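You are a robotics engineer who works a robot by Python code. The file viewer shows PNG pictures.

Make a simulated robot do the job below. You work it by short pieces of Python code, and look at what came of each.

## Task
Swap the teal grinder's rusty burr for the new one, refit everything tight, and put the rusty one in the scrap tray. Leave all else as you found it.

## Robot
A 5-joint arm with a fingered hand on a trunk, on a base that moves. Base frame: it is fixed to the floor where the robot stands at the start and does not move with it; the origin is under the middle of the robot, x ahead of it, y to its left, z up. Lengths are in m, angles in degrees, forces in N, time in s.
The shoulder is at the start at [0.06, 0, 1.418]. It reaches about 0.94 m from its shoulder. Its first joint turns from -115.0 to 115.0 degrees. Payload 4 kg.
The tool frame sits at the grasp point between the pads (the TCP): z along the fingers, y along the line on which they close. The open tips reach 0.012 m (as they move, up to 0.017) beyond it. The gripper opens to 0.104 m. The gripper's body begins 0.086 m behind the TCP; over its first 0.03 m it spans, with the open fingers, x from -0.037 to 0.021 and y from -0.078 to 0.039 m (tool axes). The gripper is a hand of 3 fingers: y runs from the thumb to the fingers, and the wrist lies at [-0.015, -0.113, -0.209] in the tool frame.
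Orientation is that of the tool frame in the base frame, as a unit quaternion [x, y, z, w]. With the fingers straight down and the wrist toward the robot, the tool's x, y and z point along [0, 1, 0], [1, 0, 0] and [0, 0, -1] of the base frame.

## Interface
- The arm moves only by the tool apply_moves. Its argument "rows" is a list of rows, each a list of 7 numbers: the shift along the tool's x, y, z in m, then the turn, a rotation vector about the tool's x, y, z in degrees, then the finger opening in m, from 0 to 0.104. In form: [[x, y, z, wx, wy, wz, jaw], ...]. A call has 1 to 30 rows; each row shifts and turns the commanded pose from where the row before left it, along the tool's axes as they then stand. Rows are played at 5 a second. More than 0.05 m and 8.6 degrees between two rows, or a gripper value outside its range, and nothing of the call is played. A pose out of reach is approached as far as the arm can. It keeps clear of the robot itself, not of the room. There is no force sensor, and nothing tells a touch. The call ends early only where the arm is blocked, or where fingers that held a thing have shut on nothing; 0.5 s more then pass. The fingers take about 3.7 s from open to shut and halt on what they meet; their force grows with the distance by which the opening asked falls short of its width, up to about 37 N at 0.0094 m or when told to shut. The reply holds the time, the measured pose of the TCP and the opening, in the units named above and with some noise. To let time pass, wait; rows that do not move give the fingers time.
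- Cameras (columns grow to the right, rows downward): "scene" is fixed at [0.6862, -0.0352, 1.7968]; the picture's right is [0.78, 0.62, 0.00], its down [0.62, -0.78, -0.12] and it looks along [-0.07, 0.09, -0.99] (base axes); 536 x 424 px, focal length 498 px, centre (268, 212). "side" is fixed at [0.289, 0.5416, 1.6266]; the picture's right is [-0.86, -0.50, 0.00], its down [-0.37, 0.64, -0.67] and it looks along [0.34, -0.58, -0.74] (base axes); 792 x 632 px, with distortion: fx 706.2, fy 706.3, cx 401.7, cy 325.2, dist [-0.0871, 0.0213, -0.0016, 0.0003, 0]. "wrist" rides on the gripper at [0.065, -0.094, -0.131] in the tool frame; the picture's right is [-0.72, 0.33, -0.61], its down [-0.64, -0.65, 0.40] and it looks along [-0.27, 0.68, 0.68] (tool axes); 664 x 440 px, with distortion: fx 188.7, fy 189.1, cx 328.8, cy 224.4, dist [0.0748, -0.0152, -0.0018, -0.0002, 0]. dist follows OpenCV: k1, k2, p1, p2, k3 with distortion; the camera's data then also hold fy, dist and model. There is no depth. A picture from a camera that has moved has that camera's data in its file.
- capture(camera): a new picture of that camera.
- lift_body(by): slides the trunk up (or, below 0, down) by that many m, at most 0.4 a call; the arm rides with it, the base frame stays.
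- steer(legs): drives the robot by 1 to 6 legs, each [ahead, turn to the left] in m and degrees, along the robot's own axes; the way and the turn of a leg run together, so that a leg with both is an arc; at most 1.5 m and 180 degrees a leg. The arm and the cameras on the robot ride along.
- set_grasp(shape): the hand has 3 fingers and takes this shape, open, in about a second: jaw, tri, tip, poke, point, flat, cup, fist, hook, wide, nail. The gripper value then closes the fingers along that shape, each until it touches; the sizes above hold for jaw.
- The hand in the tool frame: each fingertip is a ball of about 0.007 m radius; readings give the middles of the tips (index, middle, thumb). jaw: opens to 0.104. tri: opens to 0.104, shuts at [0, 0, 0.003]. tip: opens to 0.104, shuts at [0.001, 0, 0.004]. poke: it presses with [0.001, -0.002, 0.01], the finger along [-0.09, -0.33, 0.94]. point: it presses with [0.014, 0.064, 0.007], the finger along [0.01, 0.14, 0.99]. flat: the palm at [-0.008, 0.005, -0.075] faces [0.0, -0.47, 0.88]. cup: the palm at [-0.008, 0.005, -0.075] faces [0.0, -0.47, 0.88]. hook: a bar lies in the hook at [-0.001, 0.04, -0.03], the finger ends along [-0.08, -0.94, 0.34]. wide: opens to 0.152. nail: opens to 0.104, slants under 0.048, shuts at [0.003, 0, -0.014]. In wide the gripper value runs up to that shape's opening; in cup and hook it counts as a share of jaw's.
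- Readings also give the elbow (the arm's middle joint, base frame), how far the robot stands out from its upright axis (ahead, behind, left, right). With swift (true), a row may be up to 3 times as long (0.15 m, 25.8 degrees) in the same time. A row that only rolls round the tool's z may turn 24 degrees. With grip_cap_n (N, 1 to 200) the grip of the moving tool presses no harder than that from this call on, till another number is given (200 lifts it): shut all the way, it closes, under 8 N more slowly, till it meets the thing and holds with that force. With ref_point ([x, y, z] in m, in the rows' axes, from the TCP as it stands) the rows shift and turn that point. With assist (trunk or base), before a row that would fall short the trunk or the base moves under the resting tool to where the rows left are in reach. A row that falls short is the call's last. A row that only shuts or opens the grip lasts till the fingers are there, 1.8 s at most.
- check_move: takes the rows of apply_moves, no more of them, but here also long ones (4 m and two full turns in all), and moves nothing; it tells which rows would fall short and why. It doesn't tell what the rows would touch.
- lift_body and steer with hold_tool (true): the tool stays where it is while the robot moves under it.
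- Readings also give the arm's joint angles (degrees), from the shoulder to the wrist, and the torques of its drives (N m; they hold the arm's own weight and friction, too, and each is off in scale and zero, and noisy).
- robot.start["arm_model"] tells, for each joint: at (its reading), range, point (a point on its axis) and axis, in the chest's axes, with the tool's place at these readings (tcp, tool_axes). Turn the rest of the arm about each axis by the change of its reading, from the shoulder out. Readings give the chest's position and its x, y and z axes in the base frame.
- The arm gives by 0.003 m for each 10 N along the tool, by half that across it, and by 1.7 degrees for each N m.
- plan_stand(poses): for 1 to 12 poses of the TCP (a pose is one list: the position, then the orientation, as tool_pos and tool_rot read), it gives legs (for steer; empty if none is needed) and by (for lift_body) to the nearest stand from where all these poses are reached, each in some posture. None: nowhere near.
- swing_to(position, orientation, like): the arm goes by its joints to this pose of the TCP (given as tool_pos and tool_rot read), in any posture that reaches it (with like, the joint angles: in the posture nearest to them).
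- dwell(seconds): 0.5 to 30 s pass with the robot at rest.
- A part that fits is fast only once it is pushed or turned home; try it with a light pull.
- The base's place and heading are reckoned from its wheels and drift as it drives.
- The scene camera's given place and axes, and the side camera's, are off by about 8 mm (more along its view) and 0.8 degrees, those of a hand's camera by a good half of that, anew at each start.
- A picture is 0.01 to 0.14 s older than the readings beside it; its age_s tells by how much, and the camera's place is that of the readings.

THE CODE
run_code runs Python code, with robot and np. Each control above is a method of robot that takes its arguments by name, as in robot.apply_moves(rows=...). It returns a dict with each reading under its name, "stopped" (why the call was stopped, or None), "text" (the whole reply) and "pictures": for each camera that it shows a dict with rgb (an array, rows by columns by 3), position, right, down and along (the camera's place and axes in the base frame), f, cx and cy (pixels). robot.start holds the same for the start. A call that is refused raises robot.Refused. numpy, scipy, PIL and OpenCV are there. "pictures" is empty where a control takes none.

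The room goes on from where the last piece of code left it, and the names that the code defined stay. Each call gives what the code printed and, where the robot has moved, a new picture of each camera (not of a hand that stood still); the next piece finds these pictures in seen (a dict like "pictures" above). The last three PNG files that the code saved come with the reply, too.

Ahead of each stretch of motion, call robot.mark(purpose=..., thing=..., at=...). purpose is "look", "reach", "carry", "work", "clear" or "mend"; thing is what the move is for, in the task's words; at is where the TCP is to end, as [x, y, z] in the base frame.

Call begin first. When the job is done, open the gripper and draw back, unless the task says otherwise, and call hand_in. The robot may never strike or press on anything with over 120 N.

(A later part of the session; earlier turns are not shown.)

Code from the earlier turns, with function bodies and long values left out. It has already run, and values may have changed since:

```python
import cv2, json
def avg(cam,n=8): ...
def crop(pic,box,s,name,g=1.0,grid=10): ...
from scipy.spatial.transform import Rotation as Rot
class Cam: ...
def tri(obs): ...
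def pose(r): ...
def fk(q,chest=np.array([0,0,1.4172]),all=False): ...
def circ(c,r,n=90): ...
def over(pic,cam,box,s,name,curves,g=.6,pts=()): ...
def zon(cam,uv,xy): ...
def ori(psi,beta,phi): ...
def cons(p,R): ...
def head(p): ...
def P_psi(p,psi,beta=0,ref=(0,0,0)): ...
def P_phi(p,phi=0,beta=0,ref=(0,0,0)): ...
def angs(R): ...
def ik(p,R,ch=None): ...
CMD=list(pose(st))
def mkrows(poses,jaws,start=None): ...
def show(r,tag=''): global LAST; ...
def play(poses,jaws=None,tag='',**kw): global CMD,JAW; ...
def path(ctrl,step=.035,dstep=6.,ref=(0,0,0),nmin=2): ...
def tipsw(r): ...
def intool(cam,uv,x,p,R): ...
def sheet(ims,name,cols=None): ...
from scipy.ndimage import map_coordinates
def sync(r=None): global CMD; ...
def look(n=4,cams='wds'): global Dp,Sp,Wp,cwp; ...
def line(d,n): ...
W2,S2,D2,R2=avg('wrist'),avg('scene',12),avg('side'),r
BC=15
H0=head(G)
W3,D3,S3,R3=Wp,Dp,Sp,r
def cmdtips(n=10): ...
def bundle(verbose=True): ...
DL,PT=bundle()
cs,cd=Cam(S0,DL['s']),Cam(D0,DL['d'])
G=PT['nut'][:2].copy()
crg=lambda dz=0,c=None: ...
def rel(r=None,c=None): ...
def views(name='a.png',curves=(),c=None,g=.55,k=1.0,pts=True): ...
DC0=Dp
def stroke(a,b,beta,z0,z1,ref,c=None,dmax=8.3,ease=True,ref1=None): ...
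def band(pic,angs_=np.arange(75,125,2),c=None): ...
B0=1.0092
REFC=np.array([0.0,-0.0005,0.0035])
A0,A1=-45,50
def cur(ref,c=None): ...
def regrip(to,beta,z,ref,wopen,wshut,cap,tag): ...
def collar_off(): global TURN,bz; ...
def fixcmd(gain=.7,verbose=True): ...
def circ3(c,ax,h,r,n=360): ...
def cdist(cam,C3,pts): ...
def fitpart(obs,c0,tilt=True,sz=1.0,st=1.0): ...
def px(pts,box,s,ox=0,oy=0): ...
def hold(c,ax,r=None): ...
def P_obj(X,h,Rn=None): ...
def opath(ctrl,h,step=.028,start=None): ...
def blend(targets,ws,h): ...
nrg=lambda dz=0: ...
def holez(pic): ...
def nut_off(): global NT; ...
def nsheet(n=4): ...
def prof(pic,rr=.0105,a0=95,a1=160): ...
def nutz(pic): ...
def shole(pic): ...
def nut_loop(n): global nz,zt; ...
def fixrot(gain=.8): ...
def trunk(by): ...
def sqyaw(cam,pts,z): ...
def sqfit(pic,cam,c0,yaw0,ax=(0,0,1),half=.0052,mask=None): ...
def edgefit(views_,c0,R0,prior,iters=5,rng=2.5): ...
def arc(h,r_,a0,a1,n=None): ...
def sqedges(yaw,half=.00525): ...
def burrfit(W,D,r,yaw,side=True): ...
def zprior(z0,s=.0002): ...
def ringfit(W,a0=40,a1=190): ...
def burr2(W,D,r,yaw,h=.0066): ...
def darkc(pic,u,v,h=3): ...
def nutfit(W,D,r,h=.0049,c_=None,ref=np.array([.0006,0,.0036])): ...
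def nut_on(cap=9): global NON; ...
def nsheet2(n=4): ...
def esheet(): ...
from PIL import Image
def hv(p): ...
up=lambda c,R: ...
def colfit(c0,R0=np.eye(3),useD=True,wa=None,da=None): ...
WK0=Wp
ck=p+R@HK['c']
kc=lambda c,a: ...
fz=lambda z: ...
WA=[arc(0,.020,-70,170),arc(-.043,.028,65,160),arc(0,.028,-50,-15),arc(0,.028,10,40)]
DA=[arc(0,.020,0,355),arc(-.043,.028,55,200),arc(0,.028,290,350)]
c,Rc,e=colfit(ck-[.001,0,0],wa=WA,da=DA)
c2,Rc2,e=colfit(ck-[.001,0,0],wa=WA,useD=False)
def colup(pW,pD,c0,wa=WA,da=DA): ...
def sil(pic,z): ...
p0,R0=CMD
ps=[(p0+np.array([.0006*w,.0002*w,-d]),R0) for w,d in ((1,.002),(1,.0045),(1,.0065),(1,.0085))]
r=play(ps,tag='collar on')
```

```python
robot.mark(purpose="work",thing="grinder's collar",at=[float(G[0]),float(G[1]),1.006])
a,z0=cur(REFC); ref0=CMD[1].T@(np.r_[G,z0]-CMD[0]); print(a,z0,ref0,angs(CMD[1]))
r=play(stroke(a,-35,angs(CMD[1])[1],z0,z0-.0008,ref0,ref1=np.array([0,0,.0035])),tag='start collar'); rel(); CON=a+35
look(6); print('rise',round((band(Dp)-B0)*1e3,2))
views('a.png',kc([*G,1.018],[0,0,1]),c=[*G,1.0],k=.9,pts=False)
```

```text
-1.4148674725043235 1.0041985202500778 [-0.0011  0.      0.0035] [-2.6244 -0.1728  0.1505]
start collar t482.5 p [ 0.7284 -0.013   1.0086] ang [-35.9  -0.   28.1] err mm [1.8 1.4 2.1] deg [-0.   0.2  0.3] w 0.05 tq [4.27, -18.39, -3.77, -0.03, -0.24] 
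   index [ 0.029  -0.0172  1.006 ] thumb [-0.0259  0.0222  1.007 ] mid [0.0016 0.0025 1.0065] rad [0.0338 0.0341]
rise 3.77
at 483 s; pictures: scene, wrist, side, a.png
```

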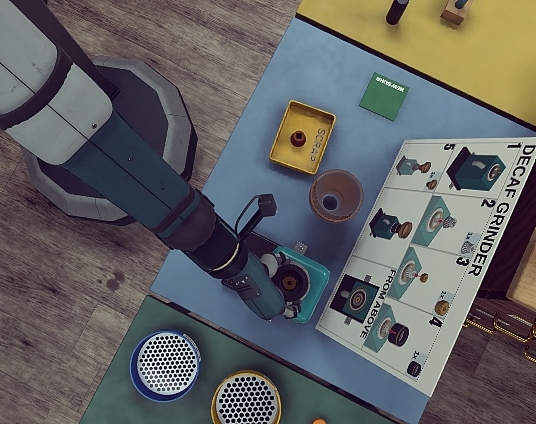

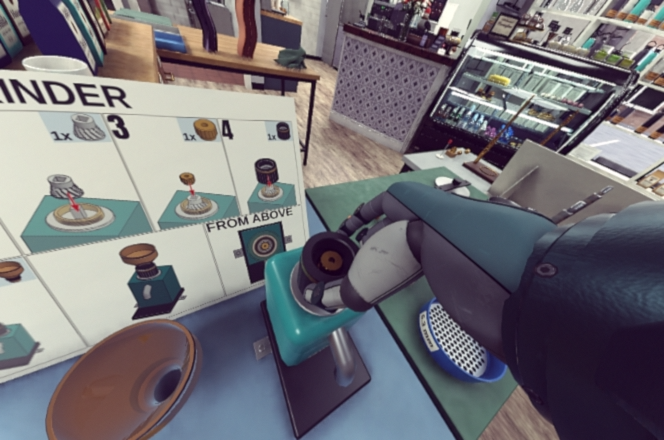

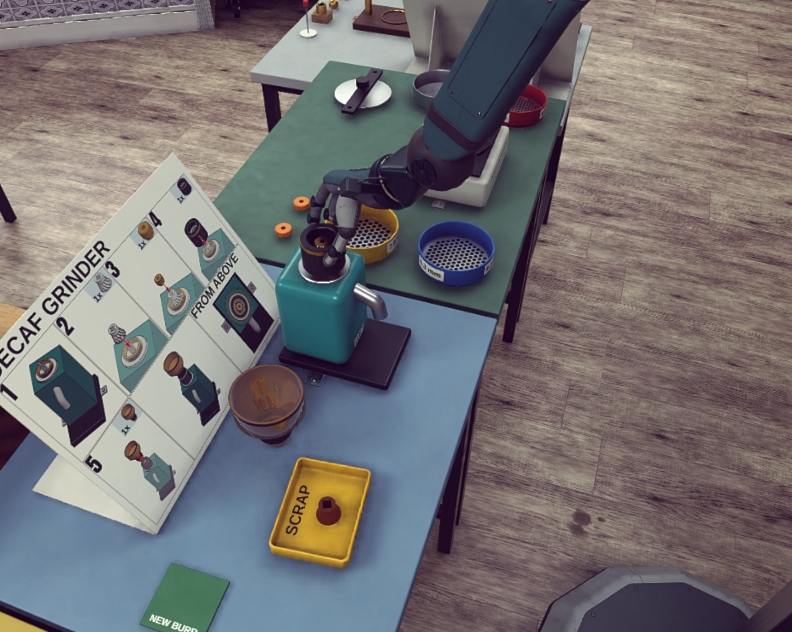

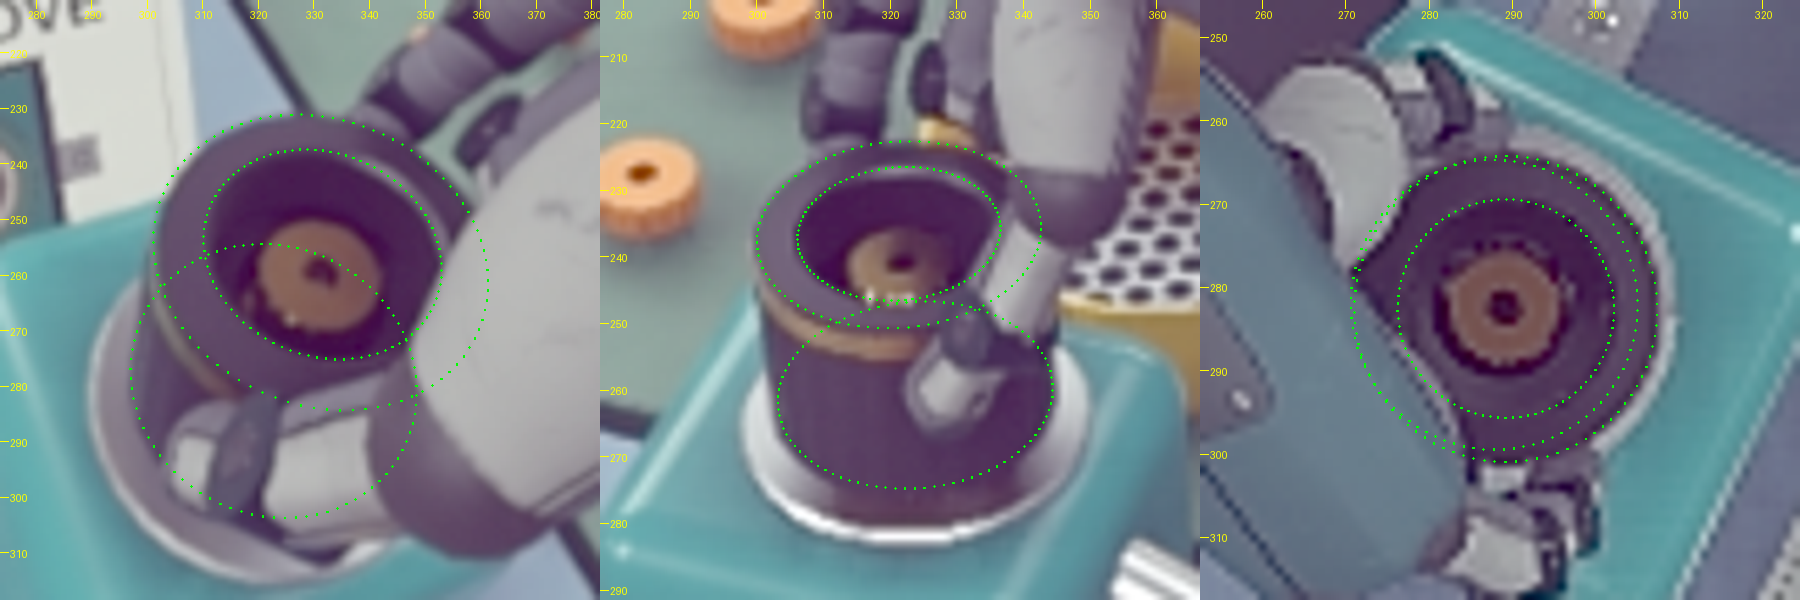

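```python
bz=.0038; CE=[]
def collar_on(cap=25,a1=A1,a0=A0,turn=True):
    global CON,bz
    fixcmd(verbose=False)
    z=1.002+bz; a,z0=cur(REFC); b0=angs(CMD[1])[1]
    n=len(stroke(a,a1,BC,z0,z,REFC,dmax=8.1 if abs(b0-BC)>2 else 8.45))+(1 if abs(b0-BC)>2 else 0)
    f=lambda u:P_psi([*G,z0+(z-z0)*u],H0+a+(a1-a)*u,b0+(BC-b0)*u,REFC)
    u=np.linspace(0,1,60); P=[f(v) for v in u]; s=np.r_[0,np.cumsum([Rot.from_matrix(x[1].T@y[1]).magnitude() for x,y in zip(P,P[1:])])]
    w=np.ones(n); w[[0,-1]]=.55; ps=[f(v) for v in np.interp(np.cumsum(w)/w.sum()*s[-1],s,u)]
    r=play([CMD]+ps,.068,'back')
    if r['stopped']: return r
    fixrot()
    r=play([CMD],.044,'grip',grip_cap_n=cap); f0=np.array(r['fingertips'])
    look(6); CE.append((Wp,Dp,Sp)); m=band(Dp)-B0; print('   at',round(CON),'rise mm',round(m*1e3,2),'tips',np.round(f0[[0,2]]*1e3).tolist())
    if not turn: return r
    r=play(stroke(a1,a0,BC,z,z-.0006,REFC),tag='turn'); CON+=a1-a0; bz=max(0,m-.0005)
    print('   tips',np.round(np.array(r['fingertips'])[[0,2]]*1e3,1).tolist()); return r
for i in range(2):
    r=collar_on()
    if r['stopped']: break
look(6)
views('a.png',kc([*G,1.0138+bz],[0,0,1]),c=[*G,1.0],k=.9,pts=False)
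sheet([crop(e[1],(285,205,360,290),8,None,.55) for e in CE],'k.png',len(CE))
```

```text
back t487.0 p [ 0.7266 -0.0099  1.0084] ang [ 48.8  14.9 -34.2] err mm [-0.3  0.9 -0.1] deg [ 0.1  0.  -0. ] w 0.0701 tq [0.45, -21.83, -5.77, -0.43, -0.1] 
grip t488.1 p [ 0.7269 -0.0098  1.0088] ang [ 48.7  14.8 -34.3] err mm [-0.   1.   0.3] deg [ 0.1 -0.2 -0.1] w 0.0511 tq [-1.04, -20.63, -5.81, -0.39, -0.11] 
   at 34 rise mm 3.38 tips [[0.0, 32.0, 4.0], [1.0, -36.0, 3.0]]
turn t491.9 p [ 0.7285 -0.0148  1.0072] ang [-45.9  14.6  26.1] err mm [ 1.1  0.3 -0.9] deg [-0.3 -0.2  0.3] w 0.0492 tq [3.6, -20.8, -6.33, -0.33, 0.0] 
   tips [[0.7, 31.9, 3.7], [-0.9, -36.3, 3.3]]
back t496.4 p [ 0.727  -0.0102  1.0073] ang [ 49.1  15.1 -34.3] err mm [ 0.1  0.6 -0.2] deg [-0.1  0.   0.3] w 0.0701 tq [0.33, -21.39, -6.33, -0.48, -0.15] 
grip t497.5 p [ 0.727  -0.0104  1.0072] ang [ 48.9  14.9 -34.4] err mm [ 0.1  0.4 -0.3] deg [ 0.  -0.2 -0. ] w 0.0501 tq [-1.35, -21.22, -6.07, -0.6, -0.06] 
   at 129 rise mm 2.98 tips [[-2.0, 32.0, 4.0], [1.0, -37.0, 4.0]]
turn t501.4 p [ 0.7274 -0.0161  1.0071] ang [-46.2  14.4  26.4] err mm [ 0.  -1.  -0.1] deg [-0.3 -0.6 -0. ] w 0.0491 tq [3.96, -21.14, -5.72, -0.1, -0.07] 
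   tips [[1.2, 31.8, 4.9], [-0.1, -36.3, 3.5]]
at 501 s; pictures: scene, wrist, side, a.png, k.png
```

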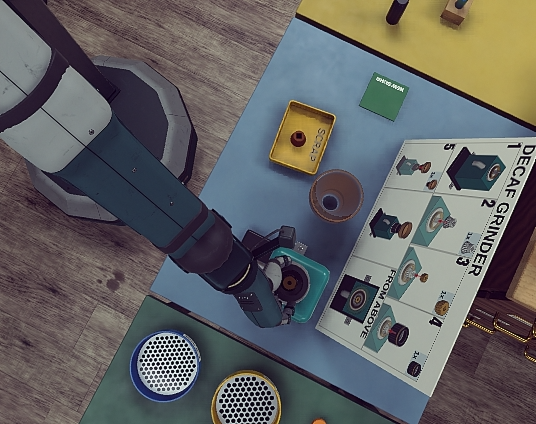

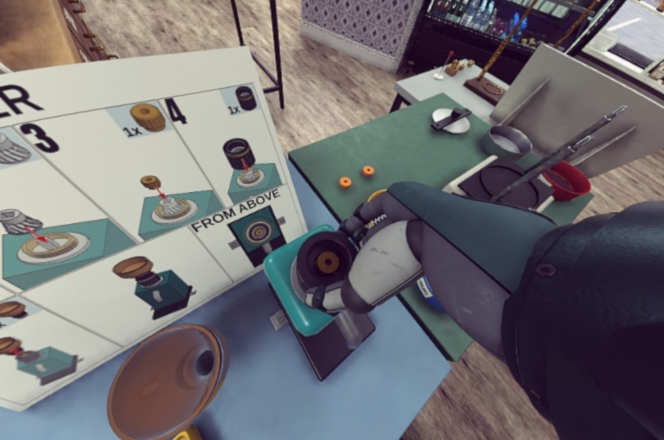

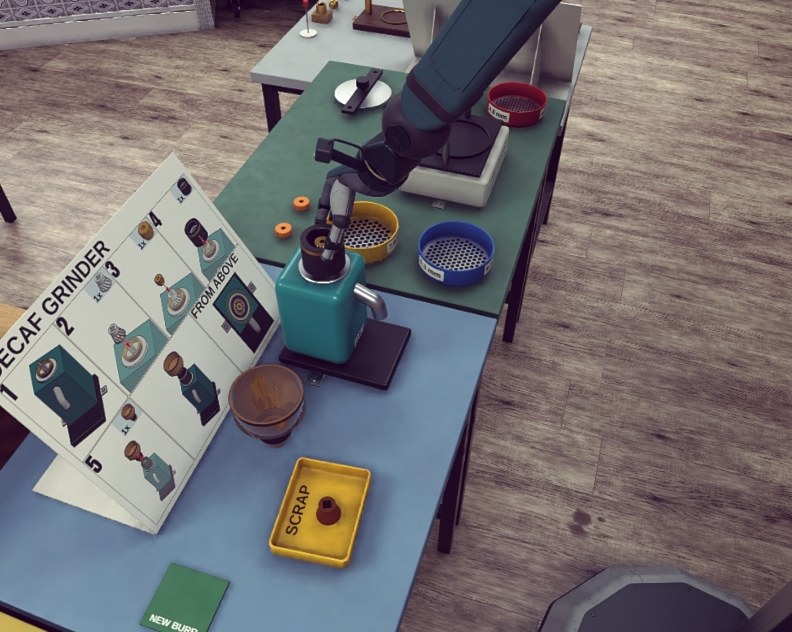

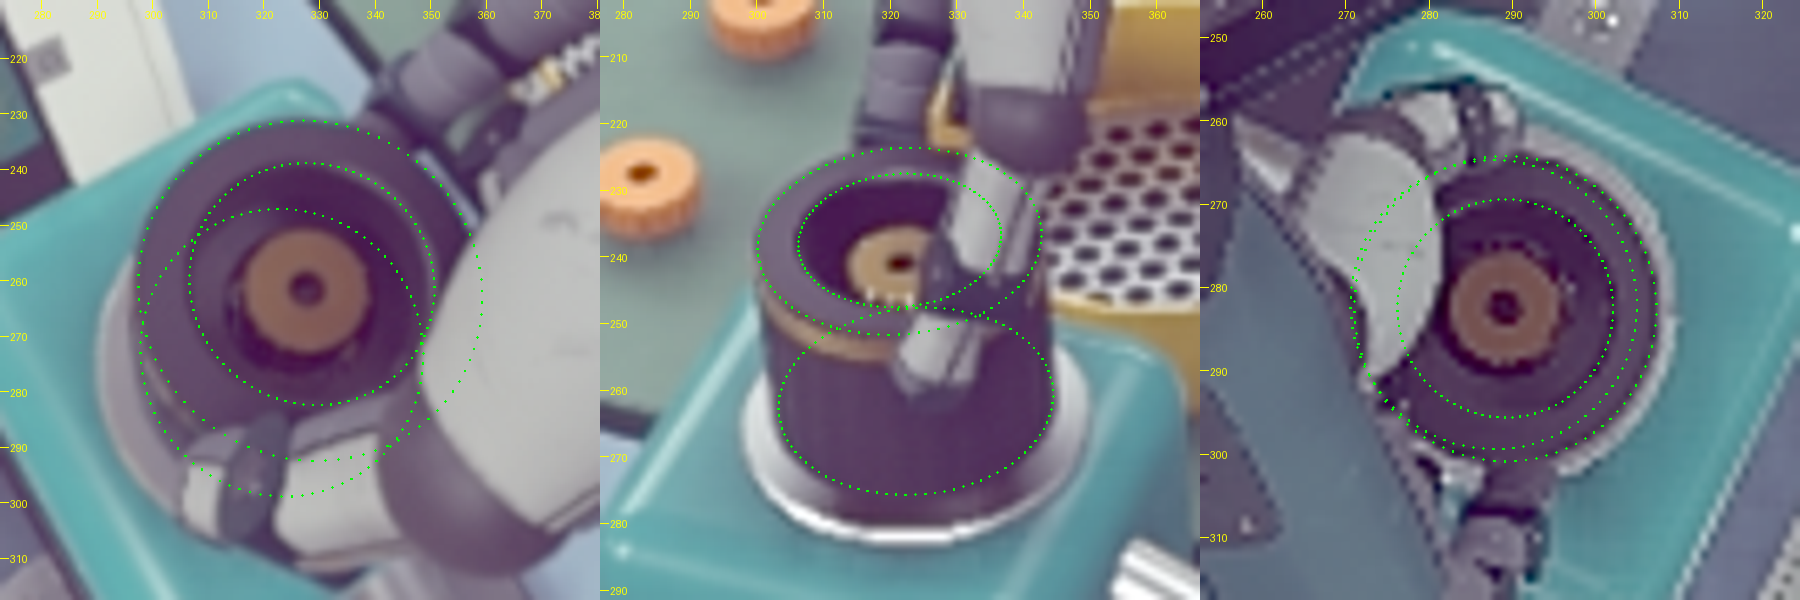

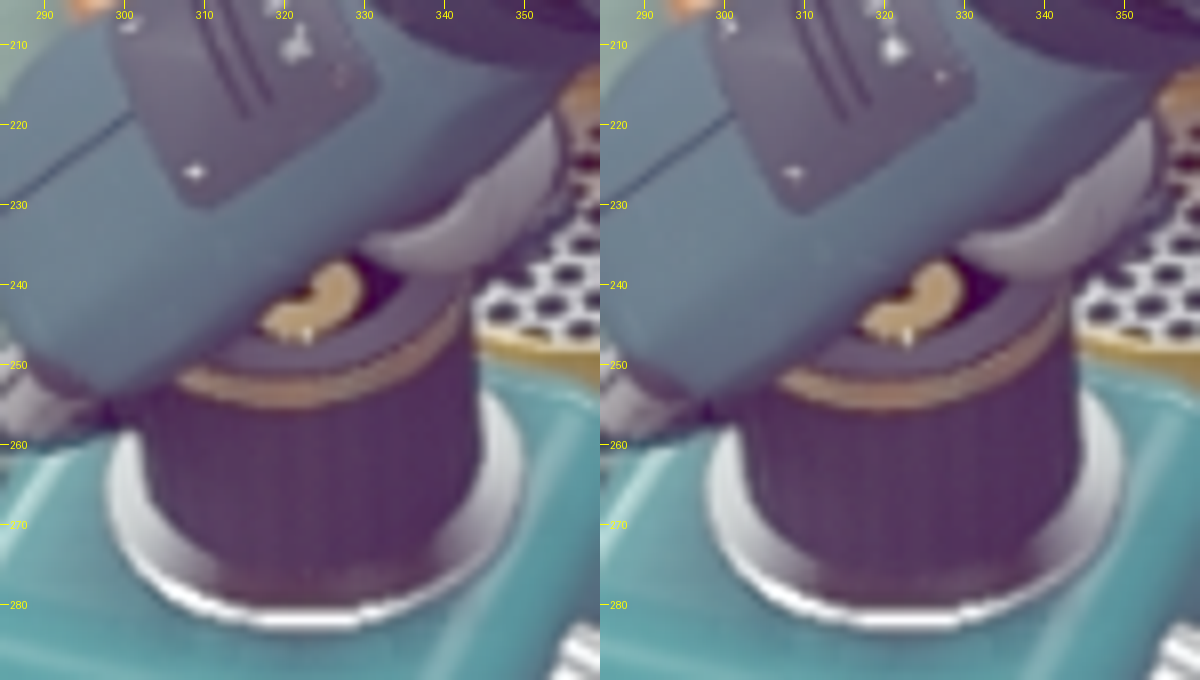

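```python
for i in range(4):
    r=collar_on()
    if r['stopped'] or np.abs(np.array(r['fingertips'])[[0,2],0]).max()>.004: break
look(6)
views('a.png',kc([*G,1.0138+bz],[0,0,1]),c=[*G,1.0],k=.9,pts=False)
print(CON,bz)
```

```text
back t505.8 p [ 0.7274 -0.01    1.0058] ang [ 48.9  14.9 -34.4] err mm [ 0.5  0.8 -1.3] deg [-0.1 -0.2  0.2] w 0.07 tq [0.6, -21.24, -6.37, -0.55, -0.15] 
grip t506.9 p [ 0.7281 -0.0108  1.007 ] ang [ 48.6  14.5 -34.4] err mm [ 1.2  0.  -0.1] deg [ 0.3 -0.3 -0.3] w 0.0505 tq [-1.85, -21.08, -5.41, -0.26, -0.08] 
   at 224 rise mm 2.51 tips [[1.0, 32.0, 4.0], [0.0, -35.0, 3.0]]
turn t510.7 p [ 0.7279 -0.0163  1.0069] ang [-46.1  14.6  26.3] err mm [ 0.5 -1.2  0.1] deg [-0.2 -0.3  0. ] w 0.0493 tq [4.49, -21.17, -6.09, -0.36, -0.08] 
   tips [[-0.1, 32.4, 3.6], [-1.4, -35.7, 3.0]]
back t515.2 p [ 0.7264 -0.0092  1.0074] ang [ 48.9  15.  -34.5] err mm [-0.5  1.6  0.7] deg [-0.2 -0.1  0.2] w 0.0696 tq [0.32, -21.03, -5.93, -0.56, -0.1] 
grip t516.3 p [ 0.7265 -0.0091  1.0075] ang [ 48.6  14.7 -34.3] err mm [-0.4  1.7  0.8] deg [ 0.3 -0.1 -0.4] w 0.0509 tq [-1.89, -21.04, -5.34, -0.18, -0.06] 
   at 319 rise mm 2.02 tips [[0.0, 32.0, 5.0], [2.0, -35.0, 3.0]]
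turn t520.2 p [ 0.7282 -0.0153  1.0057] ang [-46.6  15.   26.6] err mm [ 0.8 -0.2 -0.6] deg [ 0.2 -0.3 -0.5] w 0.0496 tq [3.68, -20.36, -4.38, 0.26, -0.13] 
   tips [[0.5, 32.0, 3.9], [-1.3, -35.9, 3.0]]
back t524.6 p [ 0.726  -0.0099  1.0057] ang [ 48.7  14.8 -34.1] err mm [-0.9  0.9 -0.5] deg [ 0.2 -0.  -0.1] w 0.0718 tq [0.45, -20.89, -6.33, -0.46, -0.1] 
grip t525.7 p [ 0.7267 -0.0102  1.0055] ang [ 48.5  14.6 -34.2] err mm [-0.2  0.6 -0.7] deg [ 0.1 -0.2 -0.2] w 0.0507 tq [-1.72, -20.87, -5.14, -0.14, -0.09] 
   at 414 rise mm 1.51 tips [[1.0, 32.0, 4.0], [0.0, -36.0, 3.0]]
turn t529.5 p [ 0.7281 -0.0154  1.0062] ang [-46.2  14.9  26.3] err mm [ 0.7 -0.3  0.4] deg [-0.1 -0.1  0. ] w 0.0493 tq [5.04, -21.74, -5.56, -0.07, -0.15] 
   tips [[0.6, 31.2, 4.7], [-0.9, -37.5, 3.7]]
back t534.0 p [ 0.7267 -0.0117  1.0055] ang [ 48.6  15.1 -33.9] err mm [-0.2 -0.9 -0.2] deg [ 0.1  0.3 -0.2] w 0.0688 tq [0.39, -21.01, -6.15, -0.53, -0.13] 
grip t535.1 p [ 0.7274 -0.0102  1.0046] ang [ 48.5  14.9 -33.8] err mm [ 0.5  0.6 -1.1] deg [ 0.3 -0.1 -0.2] w 0.0504 tq [0.32, -22.05, -6.45, -0.68, -0.16] 
   at 509 rise mm 1.08 tips [[-2.0, 33.0, 4.0], [1.0, -35.0, 3.0]]
turn t539.0 p [ 0.7282 -0.017   1.0042] ang [-46.   14.7  26.4] err mm [ 0.8 -1.9 -1.1] deg [-0.1 -0.3  0.2] w 0.0492 tq [4.4, -21.34, -5.98, -0.26, 0.0] 
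   tips [[1.3, 32.3, 3.3], [-1.1, -35.3, 2.4]]
603.5851325274957 0.0005797772012229867
at 539 s; pictures: scene, wrist, side, a.png
```

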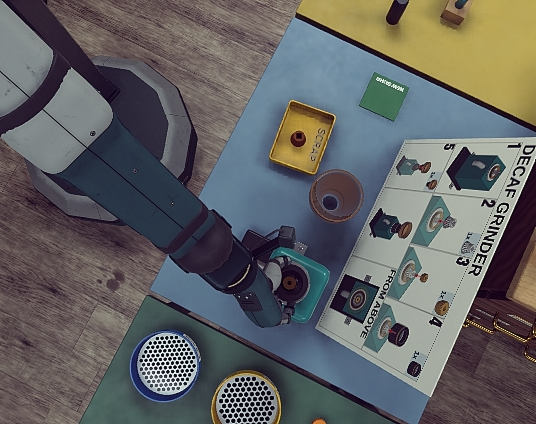

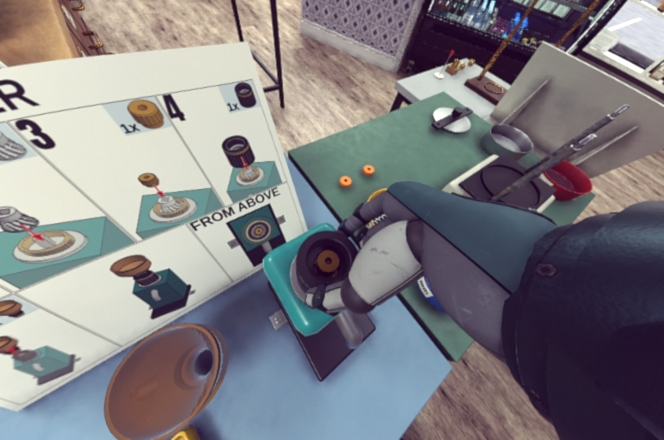

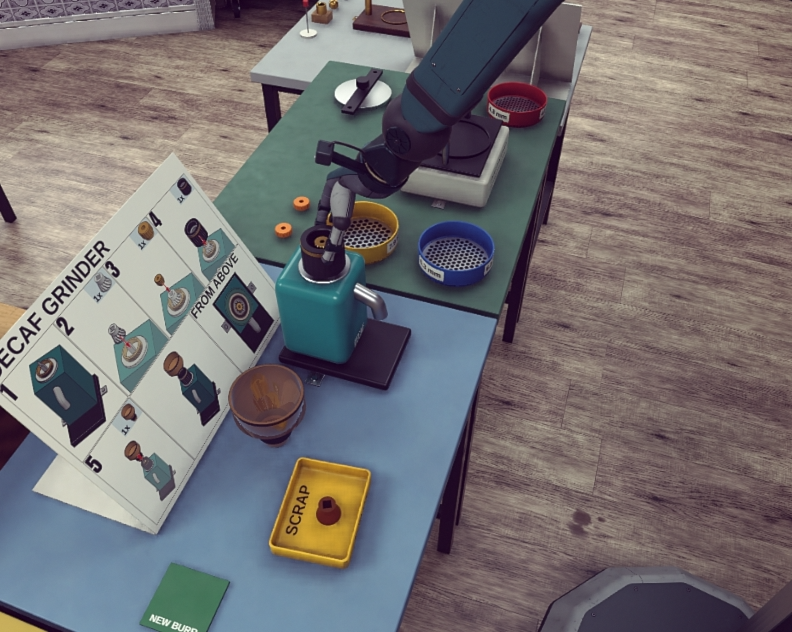

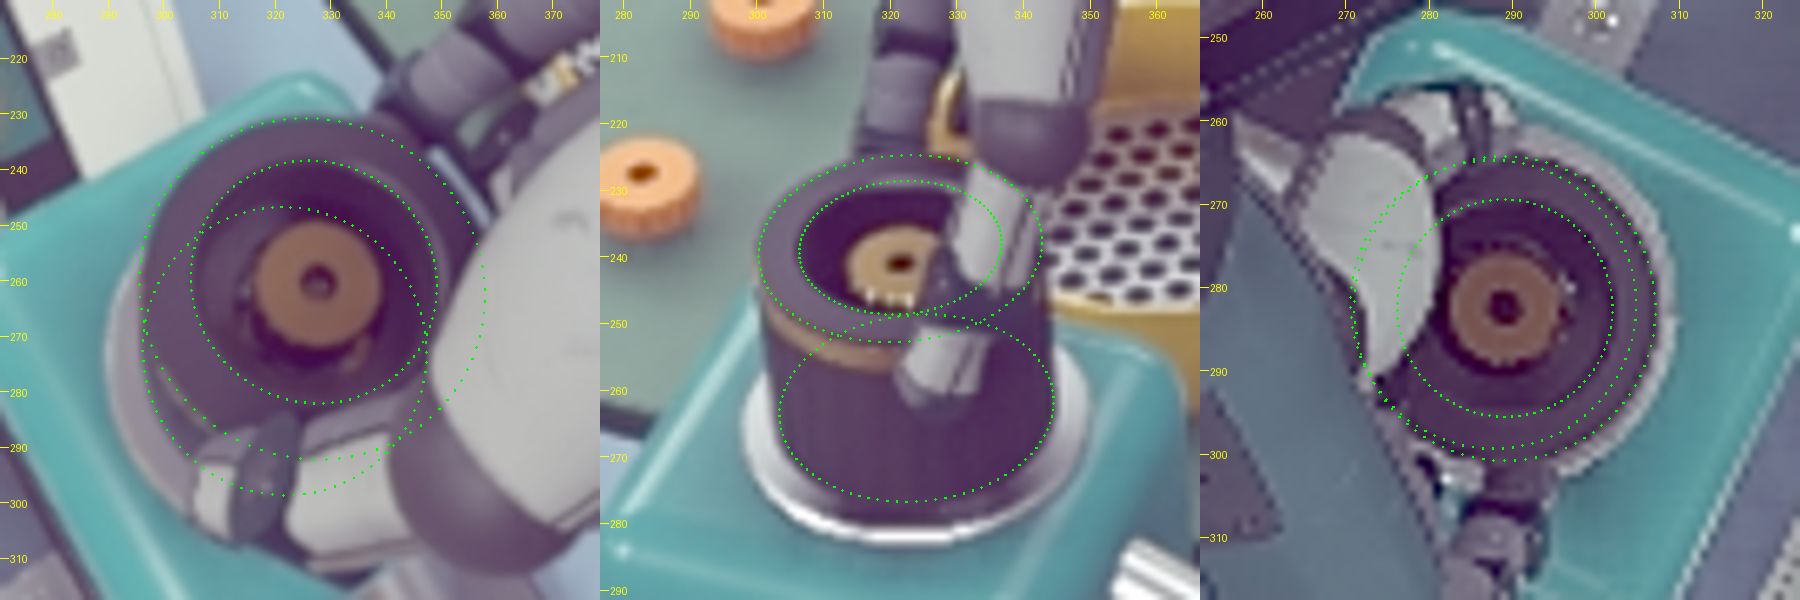

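```python
r=collar_on()
if not r['stopped'] and np.abs(np.array(r['fingertips'])[[0,2],0]).max()<.004:
    r=collar_on(turn=False)
print(CON,bz,[round((band(p)-B0)*1e3,2) for p in (D2,D3,DC0)])
sheet([crop(e,(285,205,360,290),8,None,.55) for e in (D3,DC0,CE[-1][1])],'k.png',3)
```

```text
back t543.5 p [ 0.7274 -0.0112  1.0054] ang [ 49.   15.  -34.5] err mm [ 0.5 -0.4  0.2] deg [-0.2 -0.2  0.3] w 0.0688 tq [0.5, -21.66, -5.66, -0.56, -0.1] 
grip t544.6 p [ 0.7266 -0.0104  1.0056] ang [ 48.8  15.  -34.5] err mm [-0.3  0.4  0.4] deg [ 0.  -0.  -0.2] w 0.0499 tq [-0.06, -21.88, -6.69, -0.58, -0.14] 
   at 604 rise mm 0.61 tips [[-1.0, 33.0, 4.0], [-1.0, -33.0, 4.0]]
turn t548.4 p [ 0.7265 -0.0165  1.0047] ang [-46.1  14.7  26.3] err mm [-0.9 -1.4 -0.2] deg [-0.1 -0.3  0.1] w 0.0493 tq [4.3, -23.0, -6.63, -0.64, 0.05] 
   tips [[1.0, 32.0, 3.7], [0.4, -35.0, 3.0]]
back t552.9 p [ 0.7282 -0.0105  1.0057] ang [ 48.6  15.  -34.1] err mm [1.3 0.3 0.9] deg [ 0.1  0.1 -0.2] w 0.0705 tq [0.66, -21.0, -6.24, -0.39, -0.1] 
grip t554.0 p [ 0.7278 -0.0102  1.0053] ang [ 48.6  14.6 -34.2] err mm [0.9 0.6 0.5] deg [ 0.2 -0.3 -0. ] w 0.0498 tq [-1.38, -21.62, -6.55, -0.62, -0.12] 
   at 699 rise mm 0.08 tips [[-1.0, 32.0, 3.0], [1.0, -36.0, 4.0]]
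698.5851325274957 0.00010584281742448453 [np.float64(0.04), np.float64(-0.01), np.float64(-0.09)]
at 554 s; pictures: scene, wrist, side, k.png
```

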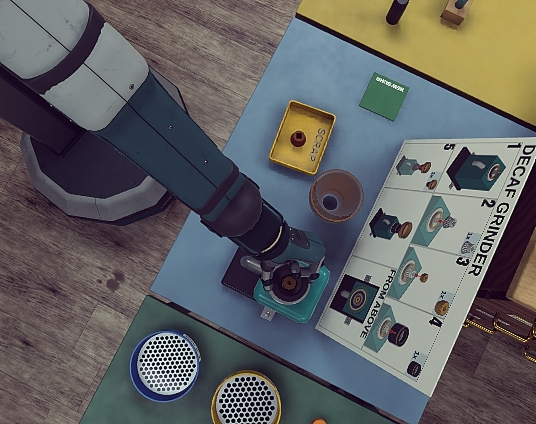

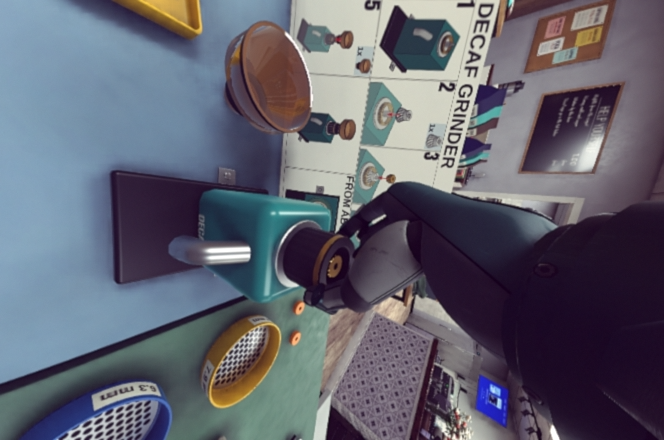

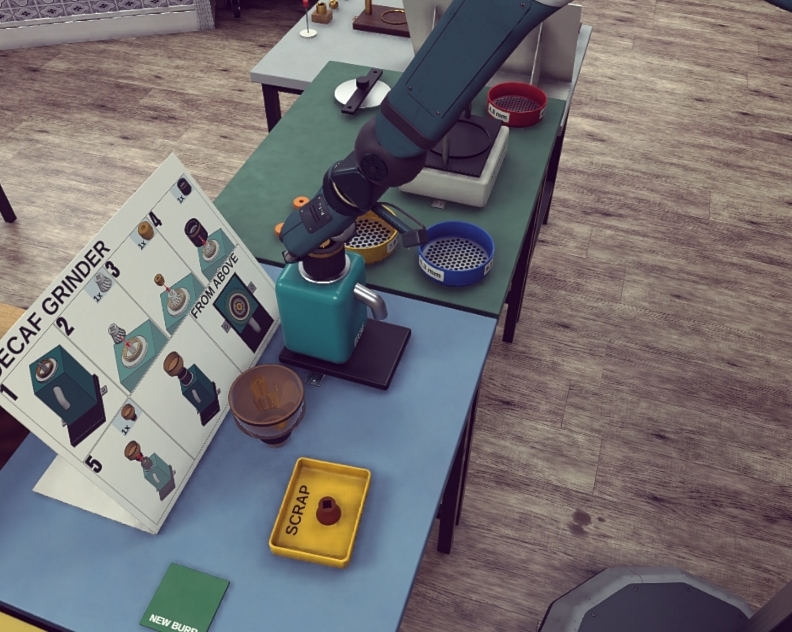

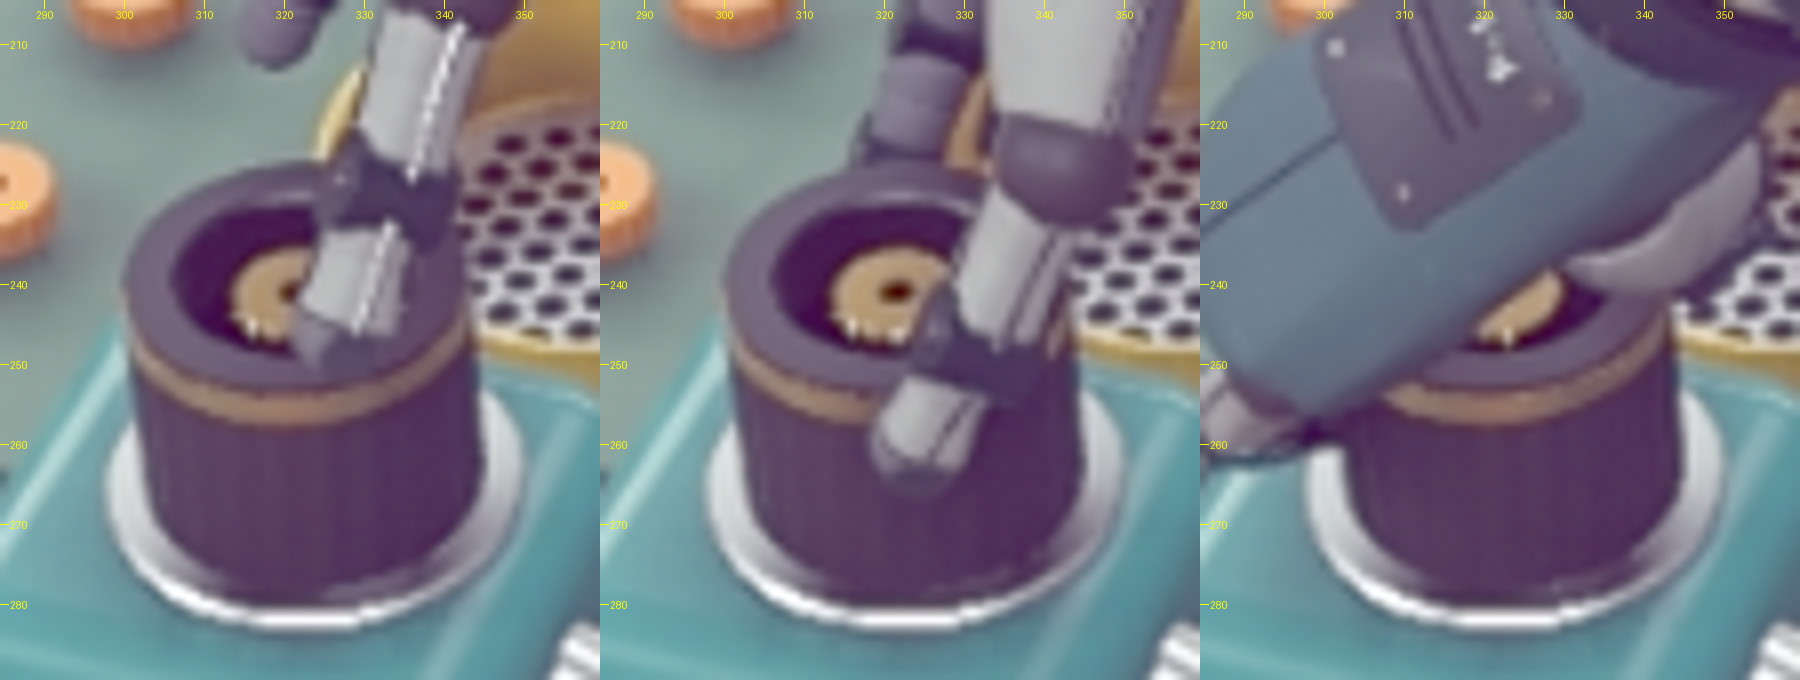

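```python
CT=[CE[-1]]; a=50; hard=0
for b in (26,10,-6):
    r=play(stroke(a,b,BC,1.002,1.002,REFC),tag='tighten'); CON+=a-b; a=b
    f=np.array(r['fingertips']); lag=(f[0,0]-f[2,0])*1e3
    look(8); CT.append((Wp,Dp,Sp)); print('   lag mm',round(lag,1),np.round(f[[0,2]]*1e3,1).tolist(),'rise',round((band(Dp)-B0)*1e3,2)); rel()
    if r['stopped'] or lag>6: break
sheet([crop(e[1],(295,220,350,285),8,None,.45) for e in CT]+[crop(e[0],(280,220,370,325),4.9,None,.45) for e in CT],'k.png',len(CT))
```

```text
tighten t555.7 p [ 0.7281 -0.0104  1.0052] ang [ 24.8  14.4 -13.2] err mm [-0.4  1.4  0. ] deg [ 0.1 -0.6  0. ] w 0.0489 tq [0.15, -24.98, -9.09, -1.18, -0.13] 
   lag mm -0.5 [[-0.6, 31.9, 3.1], [-0.1, -34.7, 3.2]] rise 0.2
   index [0.0284 0.0141 0.9945] thumb [-0.0304 -0.0125  1.0108] mid [-0.001   0.0008  1.0027] rad [0.0318 0.0329]
tighten t557.0 p [ 0.729  -0.0116  1.005 ] ang [ 8.9 14.2 -5. ] err mm [ 0.1  0.9 -0.2] deg [ 0.1 -0.8  0.2] w 0.0487 tq [1.31, -25.53, -8.98, -0.65, -0.13] 
   lag mm 0.8 [[-0.1, 31.7, 4.1], [-0.9, -35.5, 4.0]] rise 0.12
   index [0.0308 0.0056 0.9933] thumb [-0.0334 -0.0053  1.0099] mid [-0.0013  0.0002  1.0016] rad [0.0313 0.0338]
tighten t558.3 p [ 0.7291 -0.0118  1.0049] ang [-7.1 14.1  2.2] err mm [ 0.1  1.6 -0.3] deg [ 0.  -0.9  0.1] w 0.0488 tq [2.12, -24.54, -8.29, -0.65, 0.02] 
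   lag mm 1.9 [[-0.1, 33.3, 4.5], [-2.0, -34.6, 3.4]] rise 0.01
   index [ 0.0325 -0.0025  0.9924] thumb [-0.0329  0.0036  1.01  ] mid [-0.0002  0.0006  1.0012] rad [0.0325 0.0331]
at 558 s; pictures: scene, wrist, side, k.png
```

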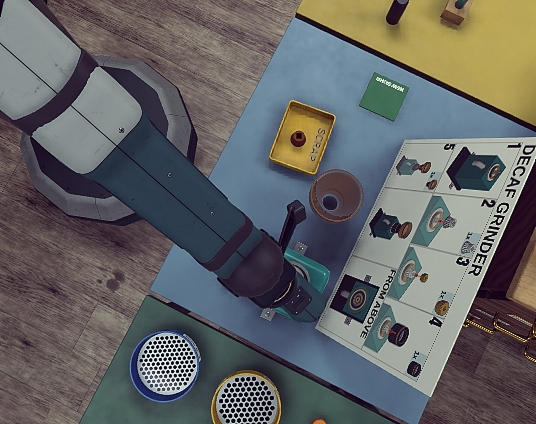

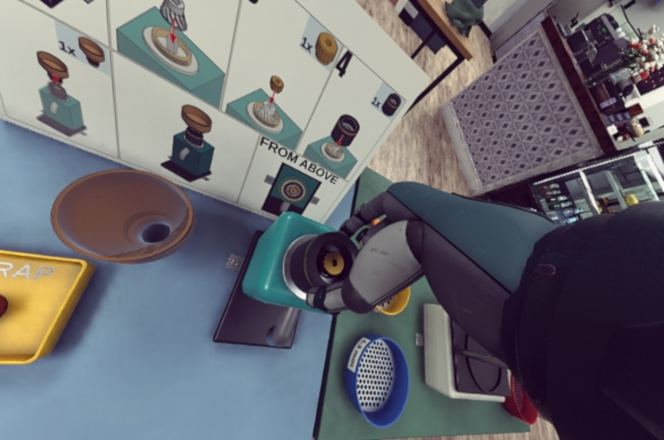

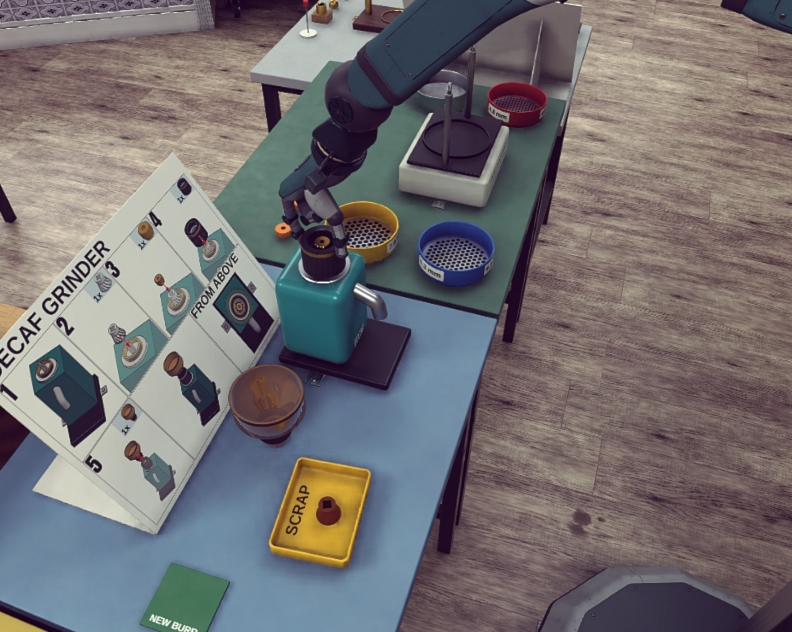

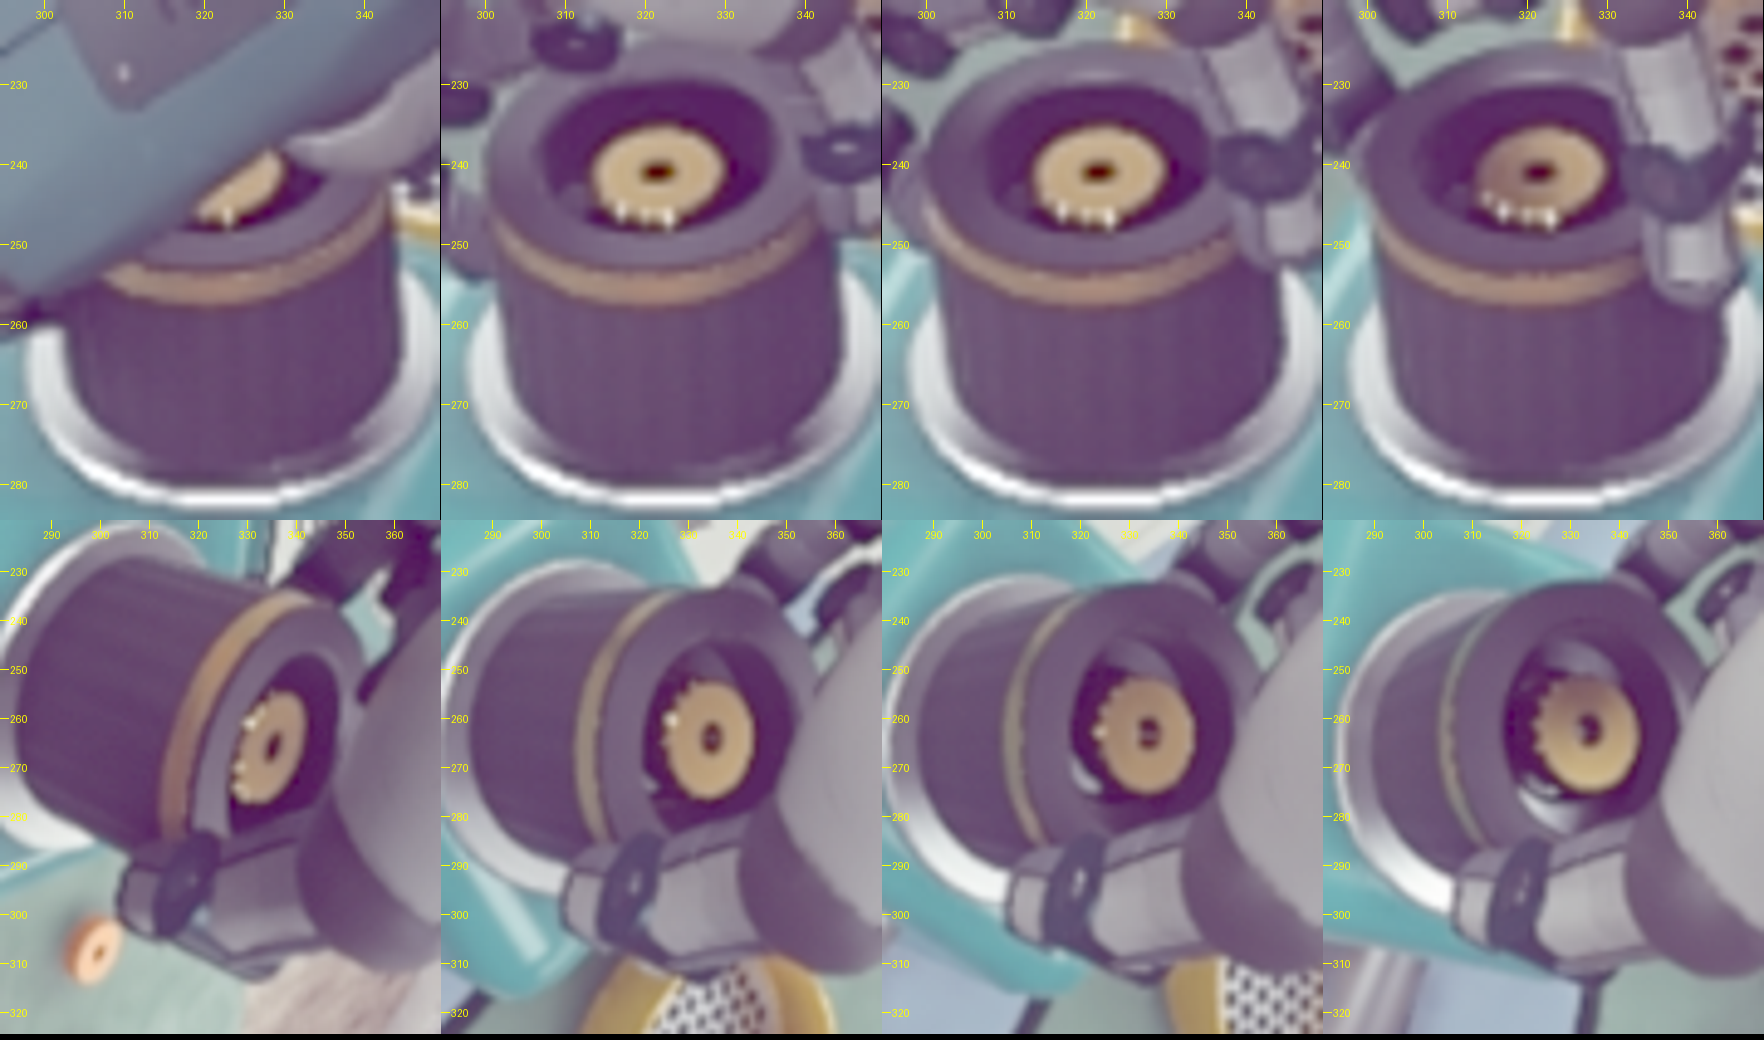

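```python
def ribs(pic,a0=75,a1=175):
    a=np.radians(np.arange(a0,a1,.5)); zs=np.arange(.976,.997,.001)
    X=np.stack(np.broadcast_arrays(G[0]+.0283*np.cos(a)[None],G[1]+.0283*np.sin(a)[None],zs[:,None]),-1); uv=cd.proj(X)
    v=map_coordinates(pic['rgb'].astype(float).mean(-1),[uv[...,1],uv[...,0]],order=3).mean(0)
    from scipy.ndimage import gaussian_filter1d
    return np.degrees(a),v-gaussian_filter1d(v,12)
for b in (-17,-27,-36,-45):
    r=play(stroke(a,b,BC,1.002,1.002,REFC),tag='tighten'); CON+=a-b; a=b
    f=np.array(r['fingertips']); lag=(f[0,0]-f[2,0])*1e3
    look(12); CT.append((Wp,Dp,Sp)); print('   lag mm',round(lag,1),np.round(f[[0,2]]*1e3,1).tolist(),'rise',round((band(Dp)-B0)*1e3,2)); rel()
    if r['stopped'] or lag>5: break
E=CT[3:]
sheet([crop(e[1],(295,220,350,285),6.5,None,.45) for e in E]+[crop(e[0],(280,220,370,325),4,None,.45) for e in E],'k.png',len(E))
from PIL import ImageDraw
im=Image.new('RGB',(1400,100*(len(CT)+1)),'white'); d=ImageDraw.Draw(im)
for i,p in enumerate([D3]+[e[1] for e in CT]):
    aa,v=ribs(p); d.line([((x-75)*14,50+100*i-y*30) for x,y in zip(aa,v)],fill='blue')
for x in range(80,175,10): d.line([((x-75)*14,0),((x-75)*14,2000)],fill='gray'); d.text(((x-75)*14+2,0),str(x),fill='black')
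im.save('b.png')
```

```text
tighten t559.4 p [ 0.7284 -0.0125  1.0042] ang [-17.8  14.    7.1] err mm [-0.4  1.4 -1. ] deg [-0.3 -0.9  0.5] w 0.0488 tq [2.76, -23.93, -7.63, -0.24, 0.06] 
   lag mm 3.0 [[1.0, 33.5, 3.7], [-2.0, -34.6, 3.4]] rise -0.01
   index [ 0.0314 -0.0077  0.9926] thumb [-0.0325  0.0096  1.0091] mid [-0.0006  0.0009  1.0009] rad [0.0323 0.0339]
tighten t560.5 p [ 0.7285 -0.0127  1.0043] ang [-27.6  14.3  12.5] err mm [ 0.   1.7 -0.9] deg [-0.3 -0.6  0.6] w 0.0492 tq [2.09, -24.43, -7.93, -0.76, 0.28] 
   lag mm 4.5 [[1.8, 33.0, 3.8], [-2.7, -35.3, 3.3]] rise 0.01
   index [ 0.0297 -0.0118  0.9929] thumb [-0.0312  0.0149  1.0093] mid [-0.0007  0.0016  1.0011] rad [0.0319 0.0345]
tighten t561.7 p [ 0.7311 -0.01    1.0061] ang [-36.   14.2  18.4] err mm [3.1 4.7 1. ] deg [-0.3 -0.7  1.1] w 0.0491 tq [-1.74, -22.74, -6.43, -0.31, 0.84] 
   lag mm 9.5 [[0.8, 34.4, 4.3], [-8.7, -33.5, 1.6]] rise -0.01
   index [ 0.0309 -0.0143  0.9939] thumb [-0.0282  0.0165  1.0102] mid [0.0014 0.0011 1.0021] rad [0.0341 0.0327]
at 562 s; pictures: scene, wrist, side, k.png, b.png
```

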